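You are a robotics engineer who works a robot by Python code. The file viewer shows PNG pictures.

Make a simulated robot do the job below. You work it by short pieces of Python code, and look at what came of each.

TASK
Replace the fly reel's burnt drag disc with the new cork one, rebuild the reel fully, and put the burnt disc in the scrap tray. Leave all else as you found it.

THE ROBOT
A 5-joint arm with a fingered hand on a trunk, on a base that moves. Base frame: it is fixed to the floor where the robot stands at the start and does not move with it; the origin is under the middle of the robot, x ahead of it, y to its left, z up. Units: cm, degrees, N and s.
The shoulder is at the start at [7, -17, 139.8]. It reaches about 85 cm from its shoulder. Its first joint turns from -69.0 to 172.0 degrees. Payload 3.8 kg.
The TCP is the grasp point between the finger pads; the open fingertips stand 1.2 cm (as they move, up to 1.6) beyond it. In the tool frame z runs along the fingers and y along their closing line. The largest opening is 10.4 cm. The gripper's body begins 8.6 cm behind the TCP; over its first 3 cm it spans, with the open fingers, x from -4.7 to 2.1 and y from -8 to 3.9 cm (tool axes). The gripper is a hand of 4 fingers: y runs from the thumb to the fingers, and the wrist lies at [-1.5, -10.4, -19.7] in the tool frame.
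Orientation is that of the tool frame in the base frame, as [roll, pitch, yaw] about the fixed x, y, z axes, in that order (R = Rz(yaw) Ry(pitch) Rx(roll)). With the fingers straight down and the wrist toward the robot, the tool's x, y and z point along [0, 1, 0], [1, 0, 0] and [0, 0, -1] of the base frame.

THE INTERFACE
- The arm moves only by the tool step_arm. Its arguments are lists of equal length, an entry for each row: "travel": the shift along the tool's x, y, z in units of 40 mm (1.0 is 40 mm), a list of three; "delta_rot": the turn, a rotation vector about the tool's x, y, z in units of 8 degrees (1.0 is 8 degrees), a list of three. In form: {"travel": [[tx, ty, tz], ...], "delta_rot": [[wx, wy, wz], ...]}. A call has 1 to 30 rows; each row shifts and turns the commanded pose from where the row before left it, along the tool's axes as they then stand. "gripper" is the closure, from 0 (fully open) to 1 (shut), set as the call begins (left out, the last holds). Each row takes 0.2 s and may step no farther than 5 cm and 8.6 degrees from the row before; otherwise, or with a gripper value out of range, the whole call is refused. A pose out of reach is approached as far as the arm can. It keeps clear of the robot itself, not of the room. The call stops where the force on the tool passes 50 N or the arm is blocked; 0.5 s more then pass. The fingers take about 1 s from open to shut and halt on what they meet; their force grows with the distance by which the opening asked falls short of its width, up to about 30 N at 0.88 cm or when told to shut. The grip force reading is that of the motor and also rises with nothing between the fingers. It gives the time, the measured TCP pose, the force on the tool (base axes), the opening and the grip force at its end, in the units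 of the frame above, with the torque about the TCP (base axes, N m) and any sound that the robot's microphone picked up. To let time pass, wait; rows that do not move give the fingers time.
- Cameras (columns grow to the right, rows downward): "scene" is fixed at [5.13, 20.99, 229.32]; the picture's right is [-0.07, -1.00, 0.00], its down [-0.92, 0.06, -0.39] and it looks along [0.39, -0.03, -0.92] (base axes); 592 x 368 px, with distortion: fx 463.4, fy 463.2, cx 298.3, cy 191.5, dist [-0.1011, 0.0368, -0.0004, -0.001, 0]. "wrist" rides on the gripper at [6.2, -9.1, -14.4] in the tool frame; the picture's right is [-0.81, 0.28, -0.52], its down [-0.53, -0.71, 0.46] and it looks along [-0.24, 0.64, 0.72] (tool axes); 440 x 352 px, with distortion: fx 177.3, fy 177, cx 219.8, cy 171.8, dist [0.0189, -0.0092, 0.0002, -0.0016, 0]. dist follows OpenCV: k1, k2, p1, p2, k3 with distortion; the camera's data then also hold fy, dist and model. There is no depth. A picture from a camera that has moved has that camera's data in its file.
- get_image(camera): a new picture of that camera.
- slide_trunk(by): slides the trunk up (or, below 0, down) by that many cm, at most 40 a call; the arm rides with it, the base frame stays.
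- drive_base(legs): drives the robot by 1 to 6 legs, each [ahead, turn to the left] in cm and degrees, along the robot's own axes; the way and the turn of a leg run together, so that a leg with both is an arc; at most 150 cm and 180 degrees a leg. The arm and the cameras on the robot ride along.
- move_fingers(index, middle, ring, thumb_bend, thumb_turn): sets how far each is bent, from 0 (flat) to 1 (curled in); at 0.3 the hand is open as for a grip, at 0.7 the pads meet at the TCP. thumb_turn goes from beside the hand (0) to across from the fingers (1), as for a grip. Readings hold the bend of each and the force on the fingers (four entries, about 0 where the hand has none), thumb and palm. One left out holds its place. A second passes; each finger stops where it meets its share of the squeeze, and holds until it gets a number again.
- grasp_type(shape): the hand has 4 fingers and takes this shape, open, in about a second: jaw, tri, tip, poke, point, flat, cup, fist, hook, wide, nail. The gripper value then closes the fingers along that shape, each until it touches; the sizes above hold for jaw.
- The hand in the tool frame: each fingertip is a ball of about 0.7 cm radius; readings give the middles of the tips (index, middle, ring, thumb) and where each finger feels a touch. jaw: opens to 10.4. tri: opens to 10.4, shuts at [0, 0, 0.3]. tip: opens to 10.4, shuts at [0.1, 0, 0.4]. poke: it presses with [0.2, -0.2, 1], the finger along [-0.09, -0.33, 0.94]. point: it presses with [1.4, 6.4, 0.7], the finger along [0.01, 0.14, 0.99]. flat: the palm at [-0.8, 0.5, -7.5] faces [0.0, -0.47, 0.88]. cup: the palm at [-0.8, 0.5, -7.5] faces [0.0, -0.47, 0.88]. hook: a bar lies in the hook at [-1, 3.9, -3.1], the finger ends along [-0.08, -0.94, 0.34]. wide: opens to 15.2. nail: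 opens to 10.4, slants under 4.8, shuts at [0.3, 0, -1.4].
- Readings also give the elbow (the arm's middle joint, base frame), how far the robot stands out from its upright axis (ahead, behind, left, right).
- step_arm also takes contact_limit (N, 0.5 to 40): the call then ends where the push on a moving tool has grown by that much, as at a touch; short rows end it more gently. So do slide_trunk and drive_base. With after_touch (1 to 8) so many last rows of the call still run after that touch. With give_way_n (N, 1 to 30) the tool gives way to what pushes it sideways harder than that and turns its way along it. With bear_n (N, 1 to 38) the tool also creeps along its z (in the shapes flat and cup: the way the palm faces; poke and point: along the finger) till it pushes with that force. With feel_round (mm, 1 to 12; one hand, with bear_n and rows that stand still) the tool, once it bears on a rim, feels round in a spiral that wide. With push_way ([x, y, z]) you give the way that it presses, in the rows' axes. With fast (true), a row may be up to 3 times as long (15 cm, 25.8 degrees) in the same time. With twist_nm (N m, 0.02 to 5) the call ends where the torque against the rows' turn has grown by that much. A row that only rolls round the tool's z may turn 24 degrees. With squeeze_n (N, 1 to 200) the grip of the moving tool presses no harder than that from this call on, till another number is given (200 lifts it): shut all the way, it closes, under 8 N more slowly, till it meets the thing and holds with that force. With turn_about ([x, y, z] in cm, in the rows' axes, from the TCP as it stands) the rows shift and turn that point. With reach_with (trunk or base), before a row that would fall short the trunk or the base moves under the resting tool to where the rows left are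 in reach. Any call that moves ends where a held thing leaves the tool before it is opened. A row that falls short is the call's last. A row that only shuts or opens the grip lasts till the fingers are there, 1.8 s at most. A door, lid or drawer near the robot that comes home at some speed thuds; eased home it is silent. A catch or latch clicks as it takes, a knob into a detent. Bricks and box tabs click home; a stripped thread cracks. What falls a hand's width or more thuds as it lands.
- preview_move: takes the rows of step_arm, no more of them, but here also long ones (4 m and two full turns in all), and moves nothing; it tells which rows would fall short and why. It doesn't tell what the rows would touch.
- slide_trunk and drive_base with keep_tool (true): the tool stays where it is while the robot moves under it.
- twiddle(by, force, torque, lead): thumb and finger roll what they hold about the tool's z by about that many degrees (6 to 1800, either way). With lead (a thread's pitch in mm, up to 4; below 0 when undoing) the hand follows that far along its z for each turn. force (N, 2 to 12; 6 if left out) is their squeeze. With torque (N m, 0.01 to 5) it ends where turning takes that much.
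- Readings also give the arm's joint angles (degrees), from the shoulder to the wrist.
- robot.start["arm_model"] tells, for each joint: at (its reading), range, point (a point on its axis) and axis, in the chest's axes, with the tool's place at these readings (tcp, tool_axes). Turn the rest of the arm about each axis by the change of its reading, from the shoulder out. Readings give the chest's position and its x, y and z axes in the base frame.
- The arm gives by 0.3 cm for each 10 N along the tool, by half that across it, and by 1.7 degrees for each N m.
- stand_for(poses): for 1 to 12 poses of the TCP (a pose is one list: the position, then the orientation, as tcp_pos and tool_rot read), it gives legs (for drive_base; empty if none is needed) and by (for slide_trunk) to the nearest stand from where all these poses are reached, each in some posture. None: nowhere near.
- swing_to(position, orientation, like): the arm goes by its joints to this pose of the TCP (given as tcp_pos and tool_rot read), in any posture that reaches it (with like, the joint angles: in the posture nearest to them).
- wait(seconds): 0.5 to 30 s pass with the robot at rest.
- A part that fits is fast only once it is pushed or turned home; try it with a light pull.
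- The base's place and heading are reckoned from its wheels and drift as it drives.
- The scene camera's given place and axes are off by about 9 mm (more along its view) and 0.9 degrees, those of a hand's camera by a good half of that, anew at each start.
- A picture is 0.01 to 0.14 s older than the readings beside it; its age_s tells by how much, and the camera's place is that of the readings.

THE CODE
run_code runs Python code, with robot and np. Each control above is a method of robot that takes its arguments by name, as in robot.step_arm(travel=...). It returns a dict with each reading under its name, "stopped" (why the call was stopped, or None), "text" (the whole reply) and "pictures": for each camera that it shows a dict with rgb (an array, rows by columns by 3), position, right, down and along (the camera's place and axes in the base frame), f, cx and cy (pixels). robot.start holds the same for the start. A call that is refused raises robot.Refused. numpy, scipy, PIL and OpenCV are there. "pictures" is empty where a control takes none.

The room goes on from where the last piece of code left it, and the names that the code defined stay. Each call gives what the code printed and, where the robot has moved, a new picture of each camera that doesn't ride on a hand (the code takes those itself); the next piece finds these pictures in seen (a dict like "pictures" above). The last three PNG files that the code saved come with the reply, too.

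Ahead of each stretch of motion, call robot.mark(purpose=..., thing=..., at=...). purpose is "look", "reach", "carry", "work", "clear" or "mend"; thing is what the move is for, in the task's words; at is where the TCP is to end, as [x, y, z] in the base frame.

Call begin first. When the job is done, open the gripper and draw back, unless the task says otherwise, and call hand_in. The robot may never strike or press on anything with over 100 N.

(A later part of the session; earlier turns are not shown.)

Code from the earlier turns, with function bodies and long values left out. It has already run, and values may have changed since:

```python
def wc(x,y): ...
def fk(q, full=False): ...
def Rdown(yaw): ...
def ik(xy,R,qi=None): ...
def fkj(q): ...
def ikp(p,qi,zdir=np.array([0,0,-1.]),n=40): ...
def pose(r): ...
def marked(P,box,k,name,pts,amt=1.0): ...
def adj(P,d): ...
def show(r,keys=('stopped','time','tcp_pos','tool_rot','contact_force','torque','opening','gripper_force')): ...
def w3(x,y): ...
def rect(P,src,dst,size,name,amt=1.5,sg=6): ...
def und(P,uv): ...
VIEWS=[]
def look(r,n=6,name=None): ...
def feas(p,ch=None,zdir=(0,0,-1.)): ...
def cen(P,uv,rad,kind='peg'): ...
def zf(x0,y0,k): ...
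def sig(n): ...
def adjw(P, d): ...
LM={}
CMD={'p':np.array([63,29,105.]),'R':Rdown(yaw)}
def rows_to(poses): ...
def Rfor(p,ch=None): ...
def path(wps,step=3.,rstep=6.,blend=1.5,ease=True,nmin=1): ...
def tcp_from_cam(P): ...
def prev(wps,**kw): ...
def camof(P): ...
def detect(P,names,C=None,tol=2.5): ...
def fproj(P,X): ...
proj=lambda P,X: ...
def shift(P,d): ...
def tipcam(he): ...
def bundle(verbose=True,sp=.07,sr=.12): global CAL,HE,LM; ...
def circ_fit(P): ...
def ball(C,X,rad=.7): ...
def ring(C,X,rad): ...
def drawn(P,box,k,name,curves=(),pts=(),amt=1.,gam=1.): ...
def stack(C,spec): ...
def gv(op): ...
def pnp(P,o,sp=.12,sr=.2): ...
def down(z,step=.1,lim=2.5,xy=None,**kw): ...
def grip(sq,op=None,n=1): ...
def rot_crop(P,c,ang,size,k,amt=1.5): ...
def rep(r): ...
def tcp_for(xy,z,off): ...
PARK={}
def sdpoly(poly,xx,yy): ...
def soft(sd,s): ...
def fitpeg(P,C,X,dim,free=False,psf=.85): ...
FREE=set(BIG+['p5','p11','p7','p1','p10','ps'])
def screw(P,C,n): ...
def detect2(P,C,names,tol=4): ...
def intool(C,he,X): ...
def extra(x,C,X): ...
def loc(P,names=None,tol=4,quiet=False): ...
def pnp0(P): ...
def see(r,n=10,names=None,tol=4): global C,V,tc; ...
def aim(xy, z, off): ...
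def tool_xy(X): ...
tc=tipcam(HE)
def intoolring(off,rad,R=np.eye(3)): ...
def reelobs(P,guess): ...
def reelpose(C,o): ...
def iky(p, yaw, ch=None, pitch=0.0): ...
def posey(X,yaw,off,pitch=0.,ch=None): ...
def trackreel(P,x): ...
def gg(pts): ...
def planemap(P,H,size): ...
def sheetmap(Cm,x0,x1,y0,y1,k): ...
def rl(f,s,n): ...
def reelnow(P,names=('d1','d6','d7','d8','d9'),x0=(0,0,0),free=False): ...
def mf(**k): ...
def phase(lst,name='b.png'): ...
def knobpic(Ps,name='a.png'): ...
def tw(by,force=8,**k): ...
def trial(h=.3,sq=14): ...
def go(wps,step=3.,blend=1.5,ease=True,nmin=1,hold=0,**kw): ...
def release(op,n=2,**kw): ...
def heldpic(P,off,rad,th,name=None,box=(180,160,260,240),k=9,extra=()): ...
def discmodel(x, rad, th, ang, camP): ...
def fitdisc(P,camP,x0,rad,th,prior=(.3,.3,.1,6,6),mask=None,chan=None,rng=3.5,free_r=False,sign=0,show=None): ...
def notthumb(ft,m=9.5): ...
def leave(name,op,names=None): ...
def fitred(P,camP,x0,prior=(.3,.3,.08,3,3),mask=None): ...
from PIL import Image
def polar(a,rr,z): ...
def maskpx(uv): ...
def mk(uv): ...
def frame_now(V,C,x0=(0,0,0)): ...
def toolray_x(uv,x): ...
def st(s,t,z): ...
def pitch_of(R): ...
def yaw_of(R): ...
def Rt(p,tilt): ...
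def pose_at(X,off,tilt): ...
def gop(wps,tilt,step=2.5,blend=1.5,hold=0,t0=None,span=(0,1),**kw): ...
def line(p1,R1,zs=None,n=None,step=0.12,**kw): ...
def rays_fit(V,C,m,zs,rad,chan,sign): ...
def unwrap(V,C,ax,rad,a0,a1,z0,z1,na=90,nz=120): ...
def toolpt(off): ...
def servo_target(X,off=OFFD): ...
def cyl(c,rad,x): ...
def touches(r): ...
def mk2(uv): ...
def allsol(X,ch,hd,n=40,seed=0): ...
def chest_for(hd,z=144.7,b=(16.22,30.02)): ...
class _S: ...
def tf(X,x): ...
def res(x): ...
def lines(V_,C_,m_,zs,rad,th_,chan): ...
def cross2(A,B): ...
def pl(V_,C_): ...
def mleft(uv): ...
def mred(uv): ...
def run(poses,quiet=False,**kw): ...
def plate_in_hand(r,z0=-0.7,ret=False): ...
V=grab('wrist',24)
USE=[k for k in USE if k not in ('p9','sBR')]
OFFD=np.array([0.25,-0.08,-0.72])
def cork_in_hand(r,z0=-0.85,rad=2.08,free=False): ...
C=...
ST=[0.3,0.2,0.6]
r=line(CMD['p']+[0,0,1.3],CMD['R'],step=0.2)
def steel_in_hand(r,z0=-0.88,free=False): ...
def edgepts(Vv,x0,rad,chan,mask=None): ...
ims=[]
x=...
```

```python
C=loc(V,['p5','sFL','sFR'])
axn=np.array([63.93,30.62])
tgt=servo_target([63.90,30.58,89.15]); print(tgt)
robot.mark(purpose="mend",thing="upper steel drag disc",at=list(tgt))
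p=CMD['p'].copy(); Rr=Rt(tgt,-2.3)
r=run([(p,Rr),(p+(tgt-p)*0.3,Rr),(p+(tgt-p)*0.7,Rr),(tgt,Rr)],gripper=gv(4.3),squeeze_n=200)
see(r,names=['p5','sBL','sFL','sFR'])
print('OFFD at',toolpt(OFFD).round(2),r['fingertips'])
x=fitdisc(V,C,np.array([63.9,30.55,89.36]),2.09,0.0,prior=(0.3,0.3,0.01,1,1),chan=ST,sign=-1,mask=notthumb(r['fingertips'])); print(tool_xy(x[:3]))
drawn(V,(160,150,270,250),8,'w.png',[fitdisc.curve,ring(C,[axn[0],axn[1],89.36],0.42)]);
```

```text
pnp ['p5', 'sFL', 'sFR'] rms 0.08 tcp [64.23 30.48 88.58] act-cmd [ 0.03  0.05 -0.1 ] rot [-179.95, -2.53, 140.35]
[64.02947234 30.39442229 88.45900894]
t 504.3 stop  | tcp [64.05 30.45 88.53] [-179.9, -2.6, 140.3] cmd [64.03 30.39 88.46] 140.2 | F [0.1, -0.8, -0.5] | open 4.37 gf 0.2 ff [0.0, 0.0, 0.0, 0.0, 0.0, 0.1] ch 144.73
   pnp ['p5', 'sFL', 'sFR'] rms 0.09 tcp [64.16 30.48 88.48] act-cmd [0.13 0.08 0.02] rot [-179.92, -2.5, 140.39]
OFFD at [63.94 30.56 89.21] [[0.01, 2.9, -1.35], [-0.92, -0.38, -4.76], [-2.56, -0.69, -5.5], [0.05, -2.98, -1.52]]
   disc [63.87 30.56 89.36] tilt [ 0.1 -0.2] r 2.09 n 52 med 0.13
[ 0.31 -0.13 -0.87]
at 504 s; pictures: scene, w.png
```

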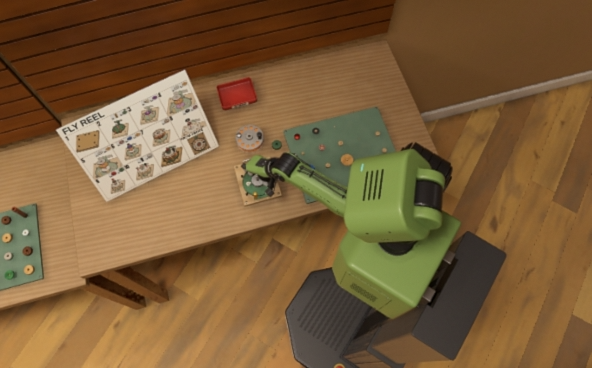

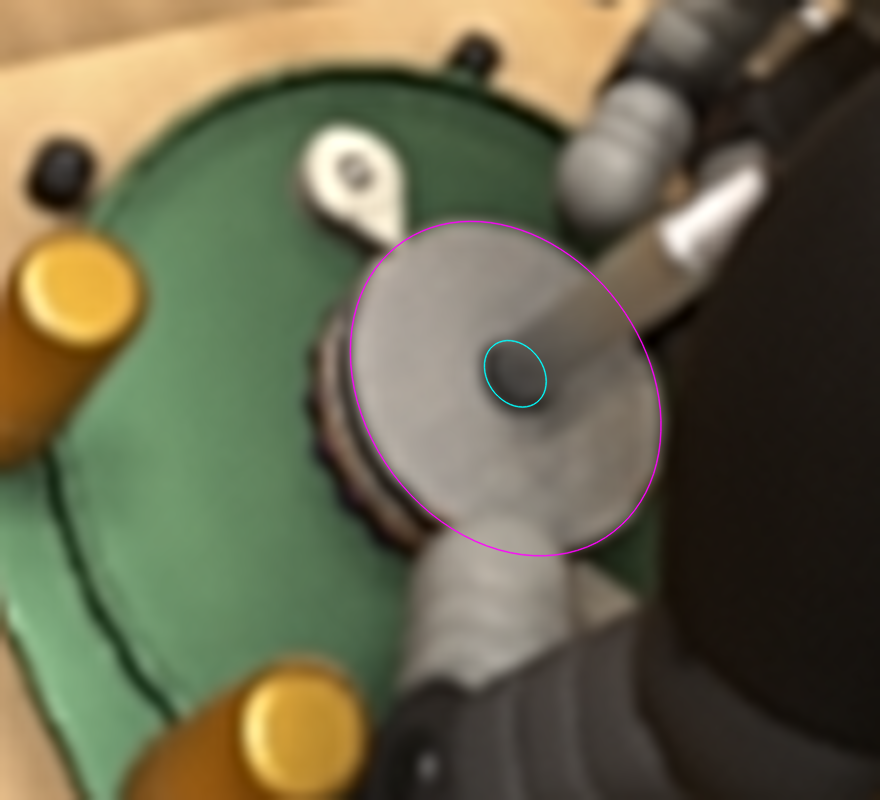

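```python
tgt=CMD['p']+[-0.02,-0.03,-0.16]
r=run([(tgt,CMD['R'])]*2,gripper=gv(4.3),quiet=True)
r=grip(5,2.7,n=2); print(r.get('touch'), r.get('mean force'))
for i in range(2):
    r=robot.wait(seconds=0.5); print(r['tcp_pos'],r['mean force'],r['opening'],r['gripper_force'],r['finger forces'],r['fingertips'][0],r['fingertips'][3],r.get('touch'))
see(r,names=['p5','sBL','sFL','sFR']); touches(r)
print('OFFD at',toolpt(OFFD).round(2))
x=fitdisc(V,C,np.array([63.9,30.55,89.36]),2.09,0.0,prior=(0.3,0.3,0.01,1,1),chan=ST,sign=-1,mask=notthumb(r['fingertips'])); print(tool_xy(x[:3]))
drawn(V,(160,150,270,250),8,'w.png',[fitdisc.curve]);
```

```text
t 506.1 stop  | tcp [63.94 30.44 88.41] [-179.9, -2.6, 140.3] cmd [64.01 30.36 88.3 ] 140.2 | F [0.1, -0.1, 0.7] | open 2.89 gf 3.3 ff [1.3, 0.0, 0.0, 0.1, 1.1, 0.0] ch 144.73
    {'mean force': [0.09, 0.01, 0.49], 'touch': [[0.42, 1.73, -0.83], None, None, [0.23, -1.83, -0.89]]}
   tips [[0.12, 1.84, -1.53], [-0.91, -0.51, -5.26], [-2.5, -0.7, -6.14], [0.01, -2.36, -1.64]]
[[0.42, 1.73, -0.83], None, None, [0.23, -1.83, -0.89]] [0.09, 0.01, 0.49]
[63.97, 30.46, 88.4] [0.18, 0.05, 0.07] 2.43 2.2 [0.0, 0.0, 0.0, 0.0, 0.0, 0.0] [0.4, 1.82, -1.46] [0.15, -1.99, -1.47] None
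[63.9, 30.39, 88.38] [0.02, 0.14, 1.46] 2.52 0.5 [1.7, 0.1, 0.0, 0.0, 15.0, 0.1] [0.34, 1.92, -1.45] [0.23, -2.11, -1.58] [[0.27, 1.83, -0.93], None, None, [0.5, -1.73, -0.83]]
   pnp ['p5', 'sFL', 'sFR'] rms 0.08 tcp [64.07 30.44 88.35] act-cmd [0.06 0.08 0.05] rot [-179.95, -2.55, 140.39]
   touch world [65.07 32.   89.29] r 1.79 dir 50.6
   touch world [62.62 29.41 89.2 ] r 1.79 dir -137.3
OFFD at [63.86 30.52 89.08]
   disc [63.9  30.64 89.36] tilt [ 0.6 -0.1] r 2.09 n 37 med 0.10
[ 0.3   0.04 -1.  ]
at 507 s; pictures: scene, w.png
```

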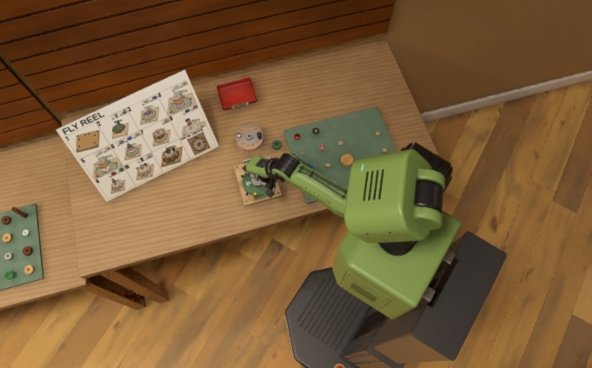

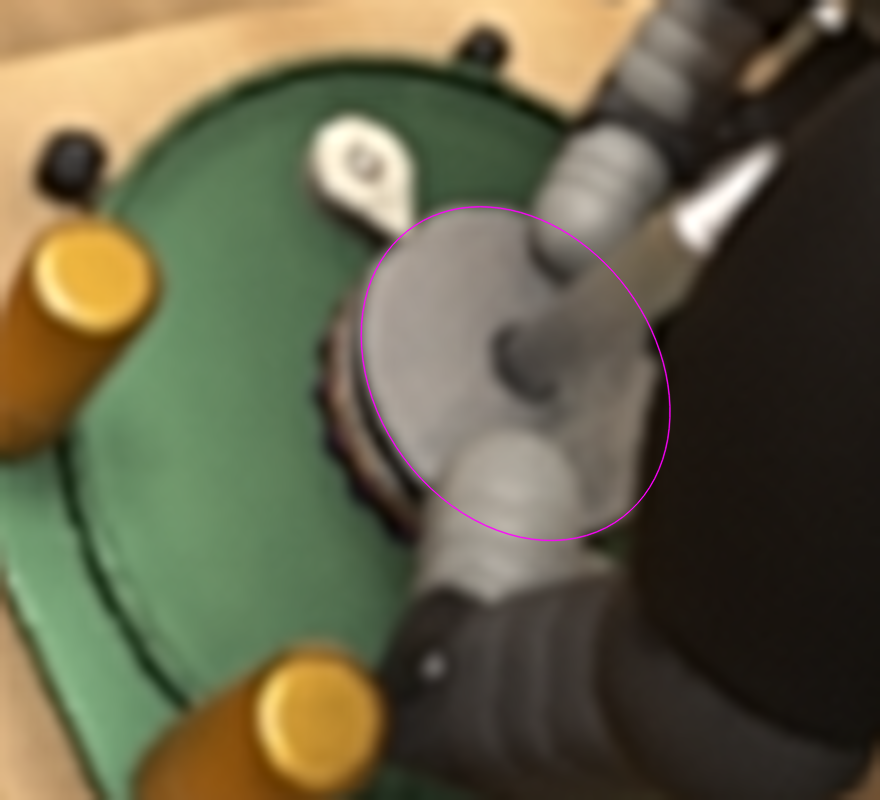

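```python
robot.mark(purpose="carry",thing="upper steel drag disc",at=[64.0,30.4,89.7])
r=line(CMD['p']+[0,0.03,1.4],CMD['R'],step=0.2)
print(r['fingertips'],r.get('touch'))
for i in range(2):
    r=robot.wait(seconds=0.5); print(r['tcp_pos'],r['mean force'],r['opening'],r['gripper_force'],r['finger forces'],r['fingertips'][0],r['fingertips'][3],r.get('touch'))
see(r,names=['p5','sBL','sFL','sFR']); touches(r)
x=steel_in_hand(r)
drawn(V,(160,150,270,250),8,'w.png',[fitdisc.curve]);
```

```text
t 509.1 stop  | tcp [63.89 30.49 89.5 ] [-179.9, -2.5, 140.4] cmd [64.01 30.39 89.7 ] 140.2 | F [-0.3, 0.1, 0.0] | open 2.56 gf 0.1 ff [1.9, 0.1, 0.0, 0.1, 2.2, 0.0] ch 144.73
    {'touch': [[0.03, 2.02, -0.81], None, None, [0.54, -1.84, -0.8]]}
[[0.3, 2.01, -1.37], [-0.89, -0.4, -4.94], [-2.43, -0.73, -5.72], [0.23, -2.11, -1.58]] [[0.03, 2.02, -0.81], None, None, [0.54, -1.84, -0.8]]
[63.9, 30.49, 89.49] [0.18, 0.14, -0.67] 2.56 0.1 [2.0, 0.0, 0.0, 0.0, 2.1, 0.0] [0.3, 2.01, -1.37] [0.23, -2.11, -1.58] [[-0.06, 1.95, -0.82], None, None, [0.44, -1.84, -0.87]]
[63.91, 30.49, 89.5] [0.32, -0.06, -0.01] 2.56 0.4 [1.9, 0.0, 0.0, 0.0, 2.1, 0.1] [0.3, 2.01, -1.37] [0.23, -2.11, -1.58] [[0.02, 1.97, -0.73], None, None, [0.48, -1.83, -0.81]]
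   pnp ['p5', 'sFL', 'sFR'] rms 0.07 tcp [64.04 30.44 89.51] act-cmd [ 0.03  0.04 -0.18] rot [-179.96, -2.58, 140.41]
   touch world [65.31 31.95 90.24] r 1.91 dir 43.9
   touch world [62.54 29.31 90.35] r 1.91 dir -136.8
   disc [ 0.27  0.12 -0.88] tilt [-2.  -0.9] r 2.09 n 38 med 0.10
at 510 s; pictures: scene, w.png
```

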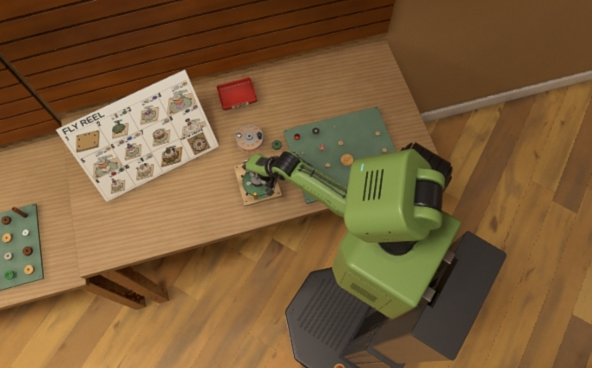

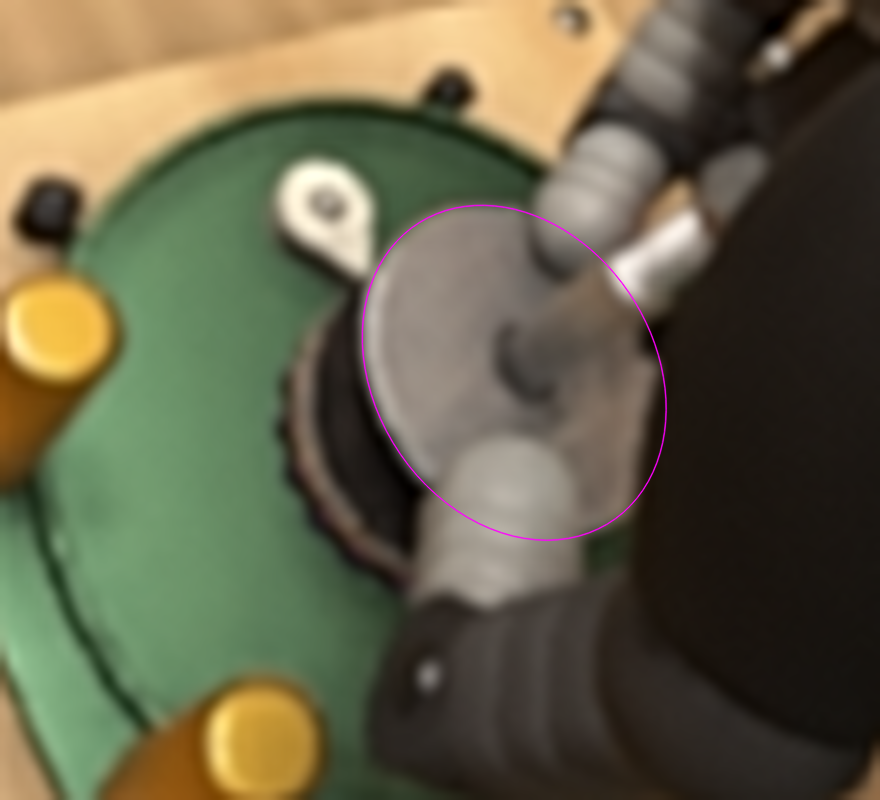

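```python
OFFS=np.array([0.27,0.12,-0.68])
pH,RH=pose_at(LM['p12']+[0,0,1.2],OFFS,-1.0); pH=pH-[0.05,0.1,0.1]
print(pH,yaw_of(RH))
robot.mark(purpose="carry",thing="upper steel drag disc",at=list(pH-[0,0,1.1]))
q=[64.07,30.43,94.5]
r=line(q,Rt(q,-2.3),step=0.45)
print(r['fingertips'],r.get('touch'))
if not r['stopped']:
    r=gop([[63.0,21.0,94.5],[pH[0]+0.2,pH[1]+2.0,91.2],pH],-1.0,step=2.0,blend=2.0,hold=1)
    print(r['fingertips'],r.get('touch'))
see(r,n=8,names=['sFR','mFL','p11','p10']); x=steel_in_hand(r)
OFFS=np.array([x[0],x[1],-0.68]); print('underside at',toolpt(OFFS).round(2),LM['p12'])
drawn(V,(120,100,320,320),5,'w.png',[fitdisc.curve],pts=proj(C,[LM[k] for k in ('p12','p11','p10','mFL')]));
```

```text
[61.53362265  5.02782965 88.2459648 ] 127.85480966406892
t 512.7 stop  | tcp [63.91 30.49 94.51] [-179.9, -2.3, 140.7] cmd [64.07 30.43 94.5 ] 140.2 | F [0.0, 0.2, 0.2] | open 2.56 gf 0.4 ff [2.1, 0.1, 0.1, 0.0, 1.9, 0.0] ch 144.73
    {'touch': [[0.01, 1.97, -0.79], None, None, [0.51, -1.93, -0.8]]}
[[0.3, 2.01, -1.37], [-0.89, -0.4, -4.94], [-2.43, -0.73, -5.72], [0.23, -2.11, -1.58]] [[0.01, 1.97, -0.79], None, None, [0.51, -1.93, -0.8]]
t 516.7 stop  | tcp [61.53  5.15 88.27] [-179.9, -1.1, 128.2] cmd [61.53  5.03 88.25] 128.0 | F [0.4, -0.6, 0.1] | open 2.56 gf 0.1 ff [1.8, 0.1, 0.0, 0.0, 1.8, 0.0] ch 144.7
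    {'touch': [[0.03, 2.06, -0.78], None, None, [0.45, -1.76, -0.8]]}
[[0.3, 2.01, -1.37], [-0.89, -0.4, -4.94], [-2.43, -0.73, -5.72], [0.23, -2.11, -1.58]] [[0.03, 2.06, -0.78], None, None, [0.45, -1.76, -0.8]]
   pnp ['mFL', 'p10'] rms 0.02 tcp [61.45  5.1  88.27] act-cmd [-0.08  0.07  0.02] rot [-179.96, -1.02, 128.29]
   disc [ 0.2   0.12 -0.88] tilt [-0.2 -4.5] r 2.09 n 37 med 0.16
underside at [61.42  5.32 88.95] [61.51999008  5.40524975 87.83057344]
at 517 s; pictures: scene, w.png
```

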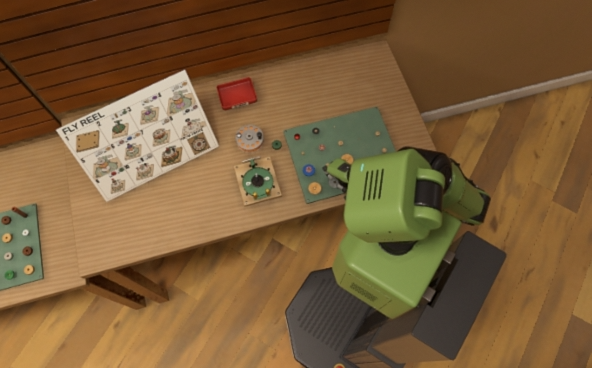

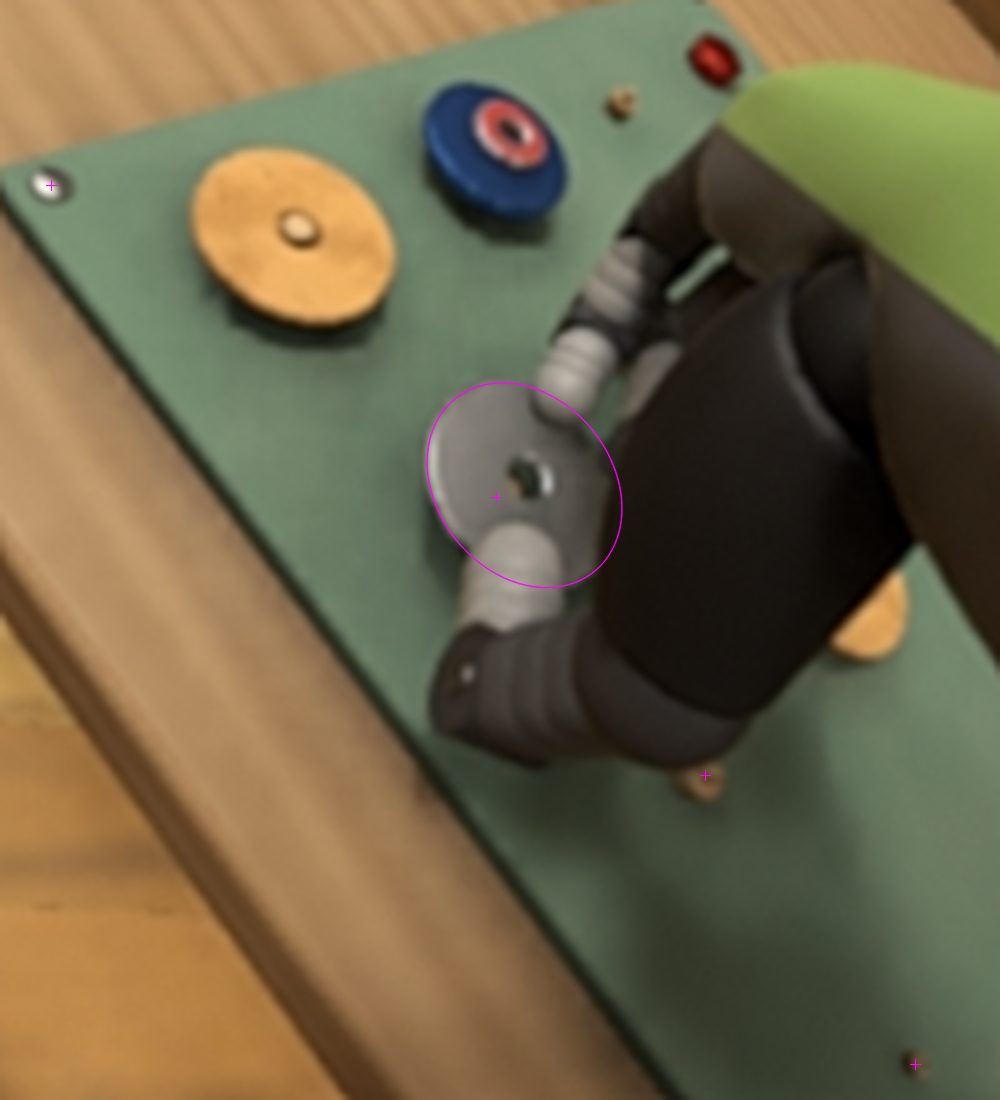

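```python
OFFS=np.array([0.24,0.12,-0.68])
tgt=servo_target(LM['p12']+[0,0,0.12],OFFS); print(tgt)
p=CMD['p'].copy(); Rr=CMD['R']
r=run([(np.r_[p[:2]+(tgt-p)[:2]*min(1,2*u),p[2]+(tgt-p)[2]*u],Rr) for u in (0.15,0.35,0.55,0.75,0.9,1)])
see(r,n=8,names=['sFR','mFL','p11','p10']); x=steel_in_hand(r)
print('underside at',toolpt([x[0],x[1],-0.68]).round(2), r.get('touch'))
drawn(V,(170,150,270,250),8,'w.png',[fitdisc.curve],pts=proj(C,[LM['p12']+[0,0,0.45]]));
```

```text
[61.64910756  5.08347329 87.24514369]
t 518.2 stop  | tcp [61.64  5.14 87.25] [-179.9, -1.0, 128.1] cmd [61.65  5.08 87.25] 128.0 | F [0.2, 0.7, -0.6] | open 2.56 gf 0.4 ff [2.1, 0.0, 0.1, 0.0, 2.0, 0.0] ch 144.7
    {'touch': [[-0.01, 2.0, -0.76], None, None, [0.47, -1.92, -0.86]]}
   pnp ['mFL', 'p10'] rms 0.01 tcp [61.7   5.16 87.23] act-cmd [ 0.05  0.08 -0.02] rot [179.93, -1.06, 128.24]
   disc [ 0.25  0.08 -0.88] tilt [-0.1 -1.3] r 2.09 n 40 med 0.09
underside at [61.62  5.4  87.91] [[-0.01, 2.0, -0.76], None, None, [0.47, -1.92, -0.86]]
at 518 s; pictures: scene, w.png
```

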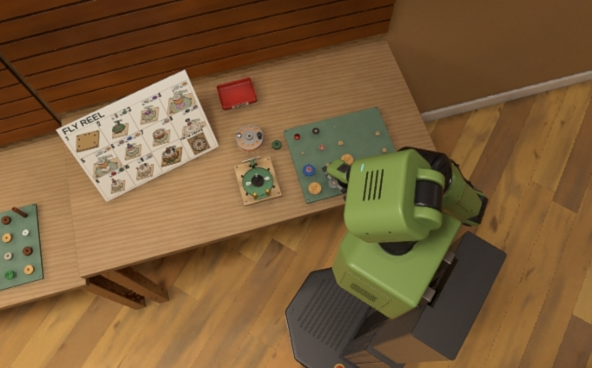

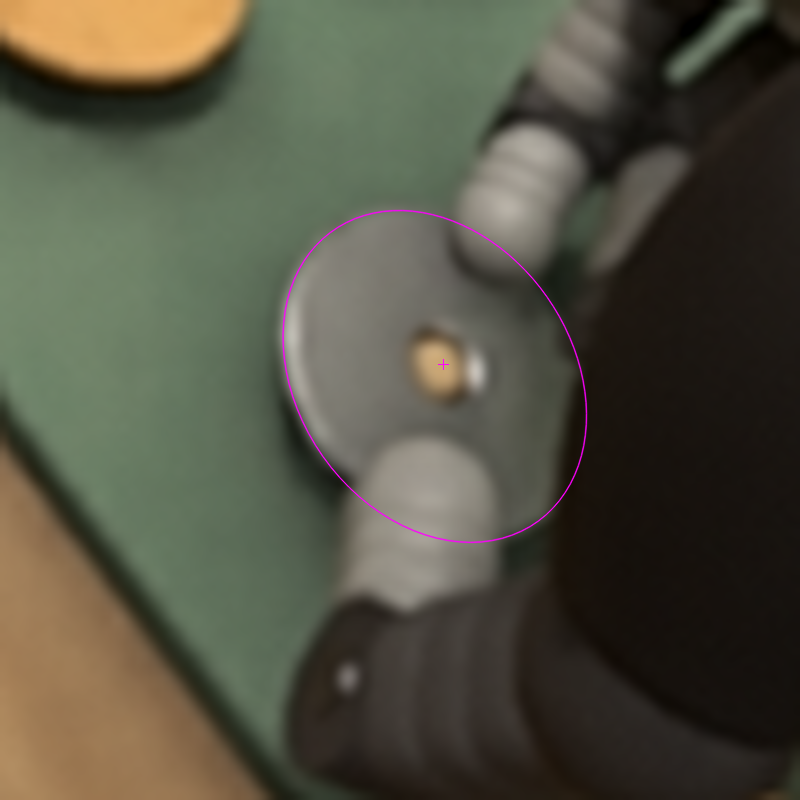

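```python
robot.mark(purpose="clear",thing="upper steel drag disc",at=list(CMD['p']))
q=CMD['p']+[-0.03,0,-0.06]
r=run([(q,CMD['R'])]*3,gripper=gv(4.5),squeeze_n=200)
see(r,n=8,names=['sFR','mFL','p11','p10'])
x=fitdisc(V,C,LM['p12']+[0,0,0.2],2.09,0.0,prior=(0.5,0.5,0.01,30,30),chan=[0.5,-0.2,0.5],sign=-1,mask=notthumb(r['fingertips']))
drawn(V,(170,150,270,250),8,'w.png',[fitdisc.curve],pts=proj(C,[LM['p12']+[0,0,0.45]]));
```

```text
t 519.6 stop  | tcp [61.79  5.19 87.09] [-179.9, -1.0, 128.1] cmd [61.62  5.08 87.19] 128.0 | F [-1.1, 0.6, 0.7] | open 4.38 gf 0.1 ff [0.1, 0.0, 0.0, 0.1, 0.0, 0.0] ch 144.7
    {'mean force': [0.33, 0.26, 0.42]}
   pnp ['mFL', 'p10'] rms 0.00 tcp [61.72  5.18 87.1 ] act-cmd [ 0.1   0.1  -0.09] rot [-179.95, -0.97, 128.2]
   disc [61.63  5.42 88.03] tilt [-2.  -2.9] r 2.09 n 58 med 0.08
at 520 s; pictures: scene, w.png
```

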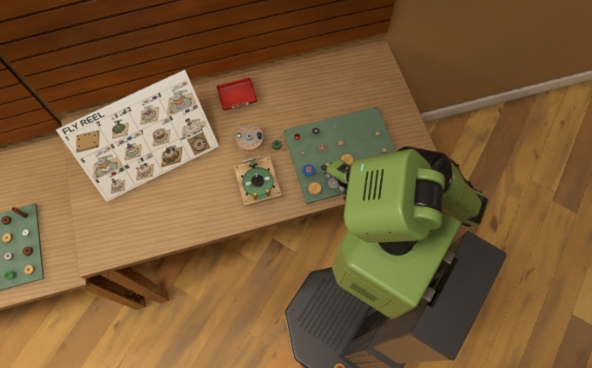

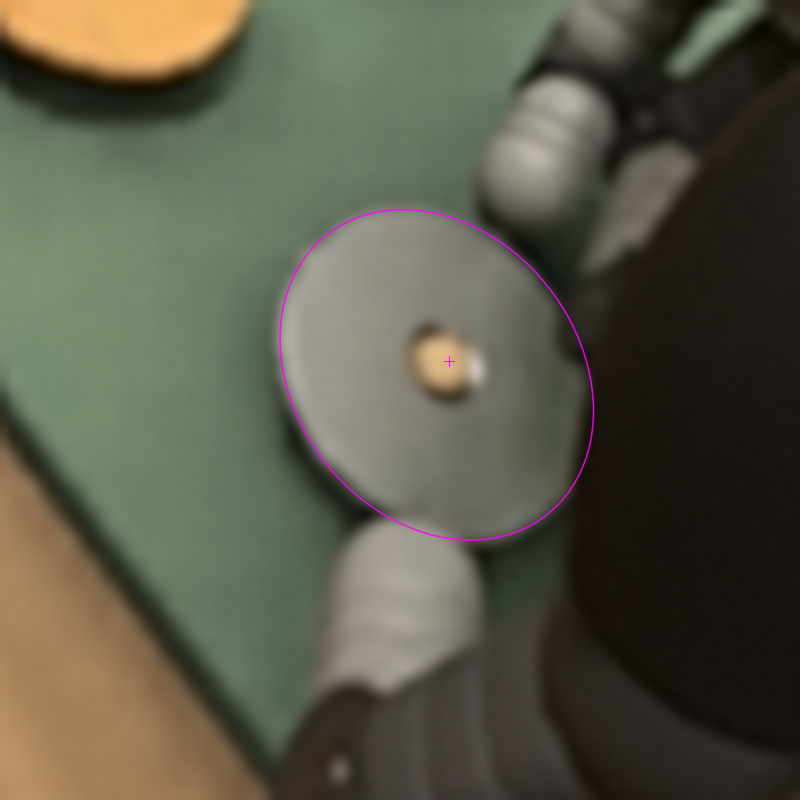

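```python
PARK['steel']=dict(p=CMD['p'].copy(),R=CMD['R'].copy(),X=x[:3].copy())
if 'p12' in USE: USE.remove('p12')
FREE.discard('p12')
robot.mark(purpose="reach",thing="burnt drag disc",at=[64.02,30.45,88.1])
p=CMD['p'].copy()
r=gop([p+[0,0,3.2],[62.8,21.5,94.3],[64.03,30.48,94.3],[64.03,30.48,92.5]],-2.3,step=2.4,blend=1.2,span=(0.1,0.8))
r=line([64.03,30.46,88.7],Rt([64.03,30.46,88.7],-2.3),step=0.6)
see(r,names=['p5','sBL','sFL','sFR'])
print('OFFD at',toolpt(OFFD).round(2))
DK=[-0.33,-0.5,-0.2]
x=fitdisc(V,C,np.array([63.92,30.6,89.12]),2.08,0.0,prior=(0.3,0.3,0.01,1,1),chan=DK,sign=-1,free_r=True,mask=notthumb(r['fingertips']))
drawn(V,(160,150,270,250),8,'w.png',[fitdisc.curve,ring(C,[axn[0],axn[1],89.12],0.42)],gam=0.7);
```

```text
t 523.4 stop  | tcp [63.96 30.64 92.25] [-179.7, -2.6, 140.8] cmd [64.03 30.48 92.5 ] 140.3 | F [-0.7, 0.0, 0.4] | open 4.38 gf 0.0 ff [0.0, 0.1, 0.1, 0.1, 0.1, 0.0] ch 144.7
t 525.2 stop  | tcp [63.88 30.58 88.63] [-179.9, -2.5, 140.7] cmd [64.03 30.46 88.7 ] 140.3 | F [-0.2, 0.1, 0.5] | open 4.38 gf 0.1 ff [0.0, 0.0, 0.1, 0.1, 0.1, 0.0] ch 144.7
   pnp ['p5', 'sFL', 'sFR'] rms 0.05 tcp [63.98 30.6  88.69] act-cmd [-0.05  0.14 -0.01] rot [-179.85, -2.52, 140.76]
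OFFD at [63.76 30.68 89.42]
   disc [63.79 30.59 89.12] tilt [ 0.6 -0. ] r 2.10 n 42 med 0.07
at 525 s; pictures: scene, w.png
```

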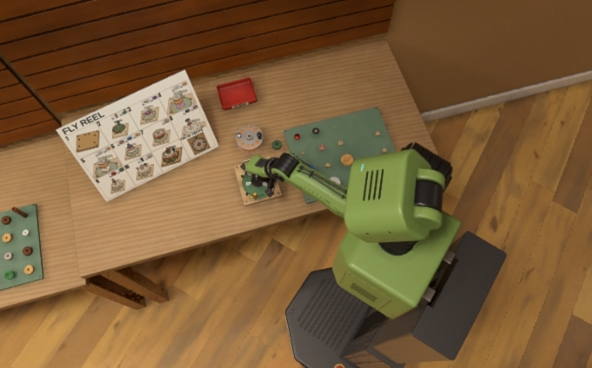

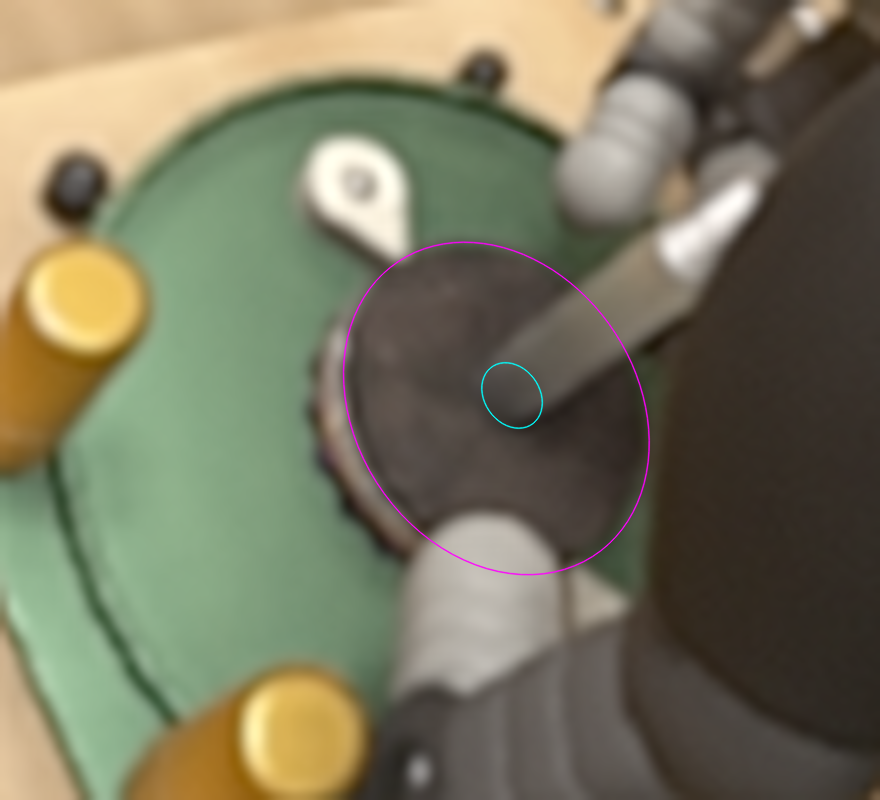

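```python
tgt=servo_target([63.86,30.57,88.87]); print(tgt)
r=line(tgt,CMD['R'],step=0.2)
see(r,names=['p5','sBL','sFL','sFR'])
print('OFFD at',toolpt(OFFD).round(2), r['contact_force'])
x=fitdisc(V,C,np.array([63.87,30.6,89.12]),2.08,0.2,prior=(0.3,0.3,0.01,1,1),chan=DK,sign=-1,mask=notthumb(r['fingertips'])); print(tool_xy(x[:3]))
drawn(V,(160,150,270,250),8,'w.png',[fitdisc.curve],gam=0.7);
```

```text
[64.06755212 30.29397516 88.0879819 ]
t 526.2 stop  | tcp [63.97 30.39 87.98] [-179.7, -2.3, 140.6] cmd [64.07 30.29 88.09] 140.3 | F [0.8, 0.0, 0.4] | open 4.38 gf 0.0 ff [0.0, 0.0, 0.0, 0.0, 0.1, 0.1] ch 144.7
   pnp ['p5', 'sFL', 'sFR'] rms 0.07 tcp [64.03 30.44 88.06] act-cmd [-0.04  0.15 -0.03] rot [-179.8, -2.43, 140.67]
OFFD at [63.81 30.52 88.79] [0.8, 0.0, 0.4]
   disc [63.74 30.54 89.12] tilt [-0.7  1.1] r 2.08 n 42 med 0.10
[ 0.33 -0.11 -1.05]
at 526 s; pictures: scene, w.png
```

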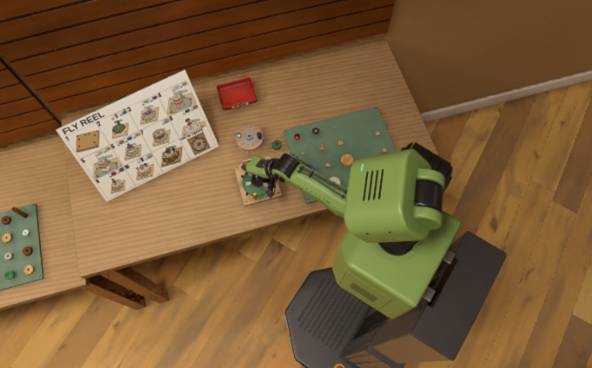

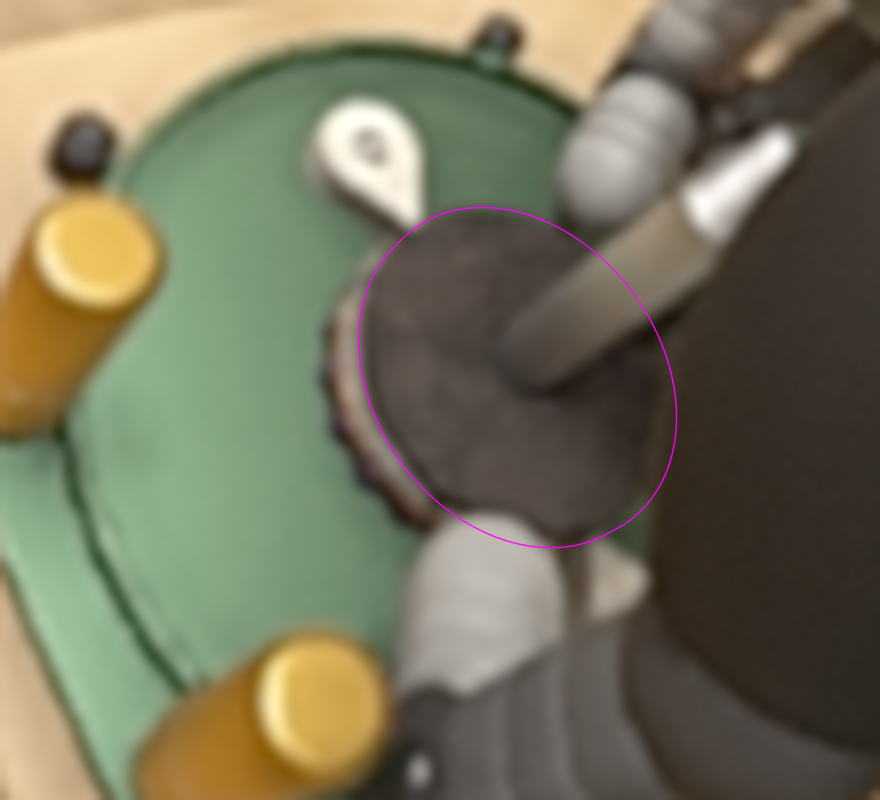

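```python
tgt=CMD['p']+[0,0,0.1]
r=run([(tgt,CMD['R'])]*2,gripper=gv(2.75),squeeze_n=5); print(r.get('touch'), r.get('mean force'))
for i in range(2):
    r=robot.wait(seconds=0.5); print(r['tcp_pos'],r['mean force'],r['opening'],r['gripper_force'],r['finger forces'],r['fingertips'][0],r['fingertips'][3],r.get('touch'))
see(r,names=['p5','sBL','sFL','sFR']); touches(r)
print('OFFD at',toolpt(OFFD).round(2))
x=fitdisc(V,C,np.array([63.87,30.6,89.12]),2.08,0.2,prior=(0.3,0.3,0.01,1,1),chan=DK,sign=-1,mask=notthumb(r['fingertips'])); print(tool_xy(x[:3]))
drawn(V,(160,150,270,250),8,'w.png',[fitdisc.curve],gam=0.7);
```

```text
t 527.5 stop  | tcp [63.93 30.42 88.12] [-179.7, -2.3, 140.6] cmd [64.07 30.29 88.19] 140.3 | F [2.0, 0.1, 0.7] | open 3.52 gf 5.1 ff [4.6, 0.0, 0.0, 0.1, 4.2, 0.1] ch 144.58
    {'touch': [[0.29, 2.16, -0.79], None, None, [-0.14, -1.95, -0.8]]}
[[0.29, 2.16, -0.79], None, None, [-0.14, -1.95, -0.8]] None
[63.93, 30.41, 88.13] [0.77, 0.47, 1.23] 3.51 5.1 [4.8, 0.1, 0.1, 0.0, 4.5, 0.0] [0.14, 2.48, -1.41] [0.28, -2.6, -1.48] [[0.31, 2.15, -0.85], None, None, [-0.11, -1.96, -0.76]]
[63.93, 30.41, 88.13] [0.63, 0.04, 0.74] 3.51 4.8 [4.9, 0.0, 0.0, 0.0, 4.5, 0.0] [0.14, 2.48, -1.41] [0.28, -2.6, -1.48] [[0.36, 2.14, -0.76], None, None, [-0.12, -2.03, -0.78]]
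   pnp ['p5', 'sFL', 'sFR'] rms 0.07 tcp [64.1  30.51 88.08] act-cmd [ 0.03  0.21 -0.11] rot [-179.77, -2.44, 140.65]
   touch world [65.21 32.37 88.85] r 2.17 dir 53.9
   touch world [62.93 28.84 88.86] r 2.04 dir -119.3
OFFD at [63.88 30.59 88.81]
   disc [63.77 30.63 89.12] tilt [-0.1  0.5] r 2.08 n 37 med 0.09
[ 0.37 -0.12 -1.02]
at 528 s; pictures: scene, w.png
```

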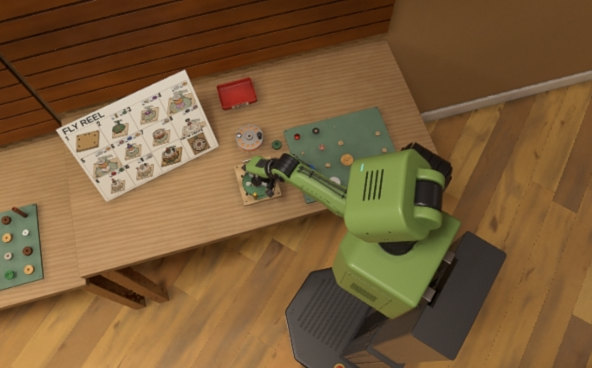

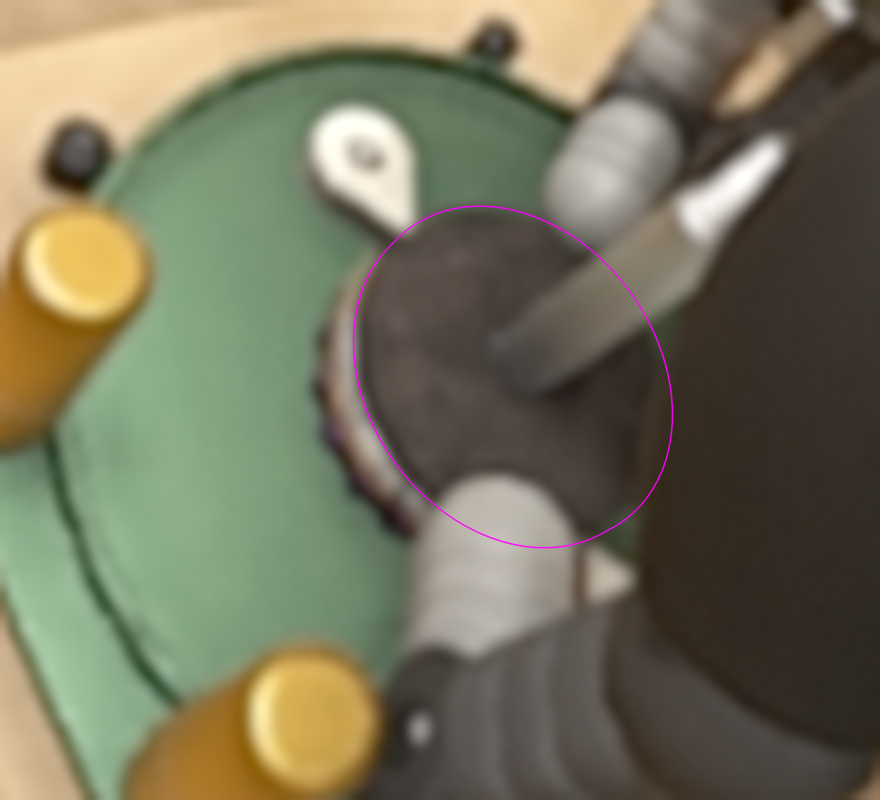

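```python
robot.mark(purpose="carry",thing="burnt drag disc",at=[64.05,30.3,89.4])
r=line(CMD['p']+[-0.02,0,1.25],CMD['R'],step=0.2)
print(r['fingertips'],r.get('touch'))
r=robot.wait(seconds=0.5); print(r['tcp_pos'],r['mean force'],r['opening'],r['gripper_force'],r['finger forces'],r['fingertips'][0],r['fingertips'][3],r.get('touch'))
see(r,names=['p5','sBL','sFL','sFR']); touches(r)
drawn(V,(160,150,270,250),8,'w.png',[],gam=0.7);
```

```text
t 530.6 stop stopped in row 7: the held thing left the tool; the commanded pose is  | tcp [64.04 30.4  89.35] [-179.7, -2.3, 140.6] cmd [64.04 30.4  89.35] 140.6 | F [0.4, -0.8, 0.8] | open 2.66 gf 3.8 ff [0.0, 0.0, 0.0, 0.1, 0.0, 0.0] ch 144.58
[[0.14, 1.96, -1.41], [-0.89, -0.31, -5.04], [-2.47, -0.74, -5.73], [0.21, -2.25, -1.53]] None
[64.04, 30.41, 89.35] [-0.15, 0.24, 0.27] 2.57 0.0 [0.0, 0.0, 0.1, 0.0, 0.0, 0.1] [0.22, 2.15, -1.33] [0.19, -2.11, -1.55] None
   pnp ['p5', 'sBL', 'sFL', 'sFR'] rms 0.06 tcp [64.09 30.4  89.34] act-cmd [ 0.05 -0.   -0.01] rot [-179.86, -2.39, 140.6]
at 531 s; pictures: scene, w.png
```

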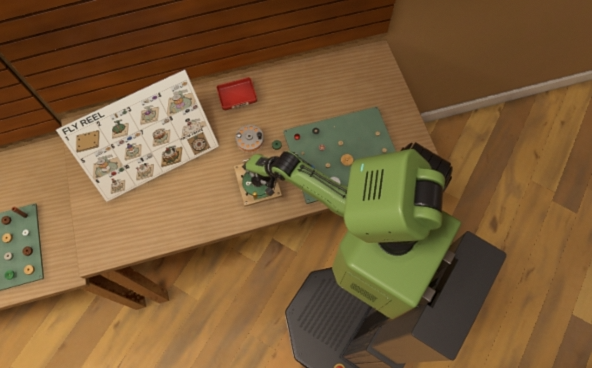

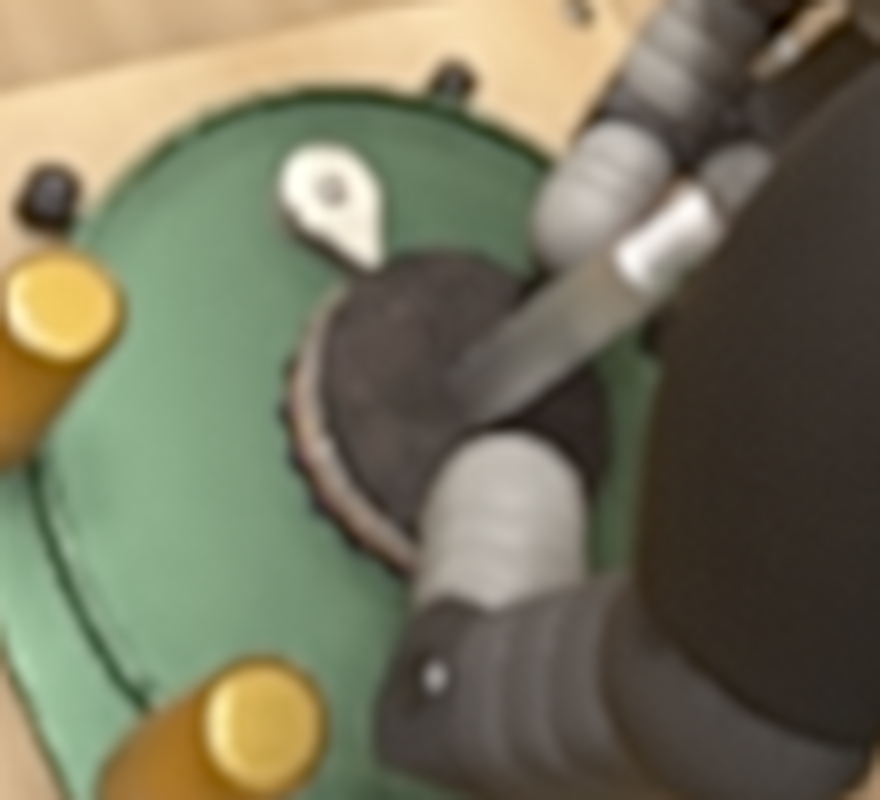

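```python
tgt=servo_target([63.85,30.57,88.95]); print(tgt)
robot.mark(purpose="mend",thing="burnt drag disc",at=list(tgt))
p=CMD['p'].copy(); Rr=Rt(tgt,-2.3)
r=run([(p+(tgt-p)*u,Rr) for u in (0.05,0.2,0.45,0.7,0.9,1)],gripper=gv(4.3),squeeze_n=200)
see(r,names=['p5','sBL','sFL','sFR'])
print('OFFD at',toolpt(OFFD).round(2),r['fingertips'])
x=fitdisc(V,C,np.array([63.87,30.6,89.12]),2.08,0.2,prior=(0.3,0.3,0.01,1,1),chan=DK,sign=-1,mask=notthumb(r['fingertips'])); print(tool_xy(x[:3]))
drawn(V,(160,150,270,250),8,'w.png',[fitdisc.curve,ring(C,[axn[0],axn[1],89.12],0.42)],gam=0.7);
```

```text
[63.95571263 30.44065992 88.16890935]
t 532.8 stop  | tcp [63.8  30.29 88.19] [-179.7, -2.3, 140.6] cmd [63.96 30.44 88.17] 140.3 | F [0.0, 0.7, 0.6] | open 4.27 gf 0.0 ff [0.0, 0.0, 0.0, 0.0, 0.0, 0.0] ch 144.58
   pnp ['p5', 'sFL', 'sFR'] rms 0.08 tcp [63.99 30.4  88.23] act-cmd [ 0.03 -0.04  0.06] rot [-179.84, -2.4, 140.65]
OFFD at [63.77 30.48 88.96] [[0.06, 2.9, -1.33], [-0.89, -0.46, -4.7], [-2.53, -0.72, -5.42], [0.12, -2.92, -1.56]]
   disc [63.86 30.57 89.12] tilt [-0.7  0.6] r 2.08 n 43 med 0.08
[ 0.24  0.05 -0.88]
at 533 s; pictures: scene, w.png
```

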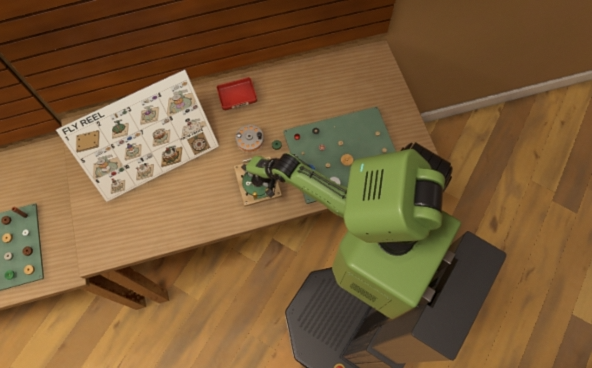

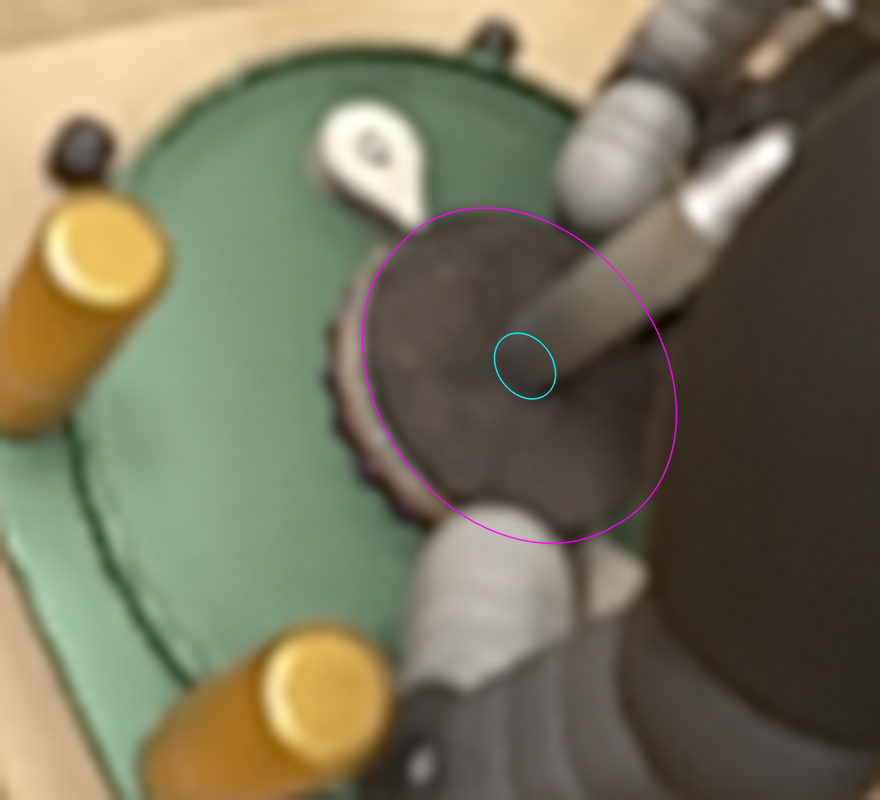

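```python
tgt=CMD['p']+[0.04,0.04,-0.04]
r=run([(tgt,CMD['R'])]*2,gripper=gv(2.75),squeeze_n=5); print(r.get('touch'), r.get('mean force'))
for i in range(2):
    r=robot.wait(seconds=0.5); print(r['tcp_pos'],r['mean force'],r['opening'],r['gripper_force'],r['finger forces'],r['fingertips'][0],r['fingertips'][3],r.get('touch'))
see(r,names=['p5','sBL','sFL','sFR']); touches(r)
print('OFFD at',toolpt(OFFD).round(2))
x=fitdisc(V,C,np.array([63.87,30.6,89.12]),2.08,0.2,prior=(0.3,0.3,0.01,1,1),chan=DK,sign=-1,mask=notthumb(r['fingertips'])); print(tool_xy(x[:3]))
drawn(V,(160,150,270,250),8,'w.png',[fitdisc.curve],gam=0.7);
```

```text
t 534.0 stop  | tcp [63.92 30.6  88.16] [-180.0, -2.4, 140.6] cmd [64.   30.48 88.13] 140.3 | F [-0.9, -0.6, 1.7] | open 3.28 gf 5.6 ff [12.2, 0.0, 0.1, 0.0, 5.1, 0.1] ch 144.58
    {'touch': [[-0.03, 2.11, -0.72], None, None, [0.07, -2.05, -0.76]]}
[[-0.03, 2.11, -0.72], None, None, [0.07, -2.05, -0.76]] None
[63.91, 30.6, 88.16] [0.14, -0.02, 1.27] 3.28 5.0 [12.6, 0.0, 0.1, 0.1, 5.2, 0.1] [0.24, 2.26, -1.44] [0.18, -2.44, -1.47] [[0.02, 2.12, -0.86], None, None, [0.04, -1.95, -0.88]]
[63.91, 30.61, 88.16] [-0.26, -0.36, 1.52] 3.28 4.9 [12.5, 0.0, 0.0, 0.0, 5.2, 0.0] [0.24, 2.26, -1.44] [0.18, -2.44, -1.47] [[-0.01, 2.11, -0.77], None, None, [0.02, -1.83, -0.8]]
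   pnp ['p5', 'sFL', 'sFR'] rms 0.07 tcp [63.98 30.48 88.18] act-cmd [-0.01 -0.    0.05] rot [-179.9, -2.49, 140.67]
   touch world [65.36 32.08 88.95] r 2.04 dir 45.7
   touch world [62.84 29.05 88.98] r 1.91 dir -124.9
OFFD at [63.76 30.55 88.91]
   disc [63.78 30.54 89.12] tilt [-1.8  0.7] r 2.08 n 37 med 0.14
[ 0.24 -0.08 -0.93]
at 535 s; pictures: scene, w.png
```

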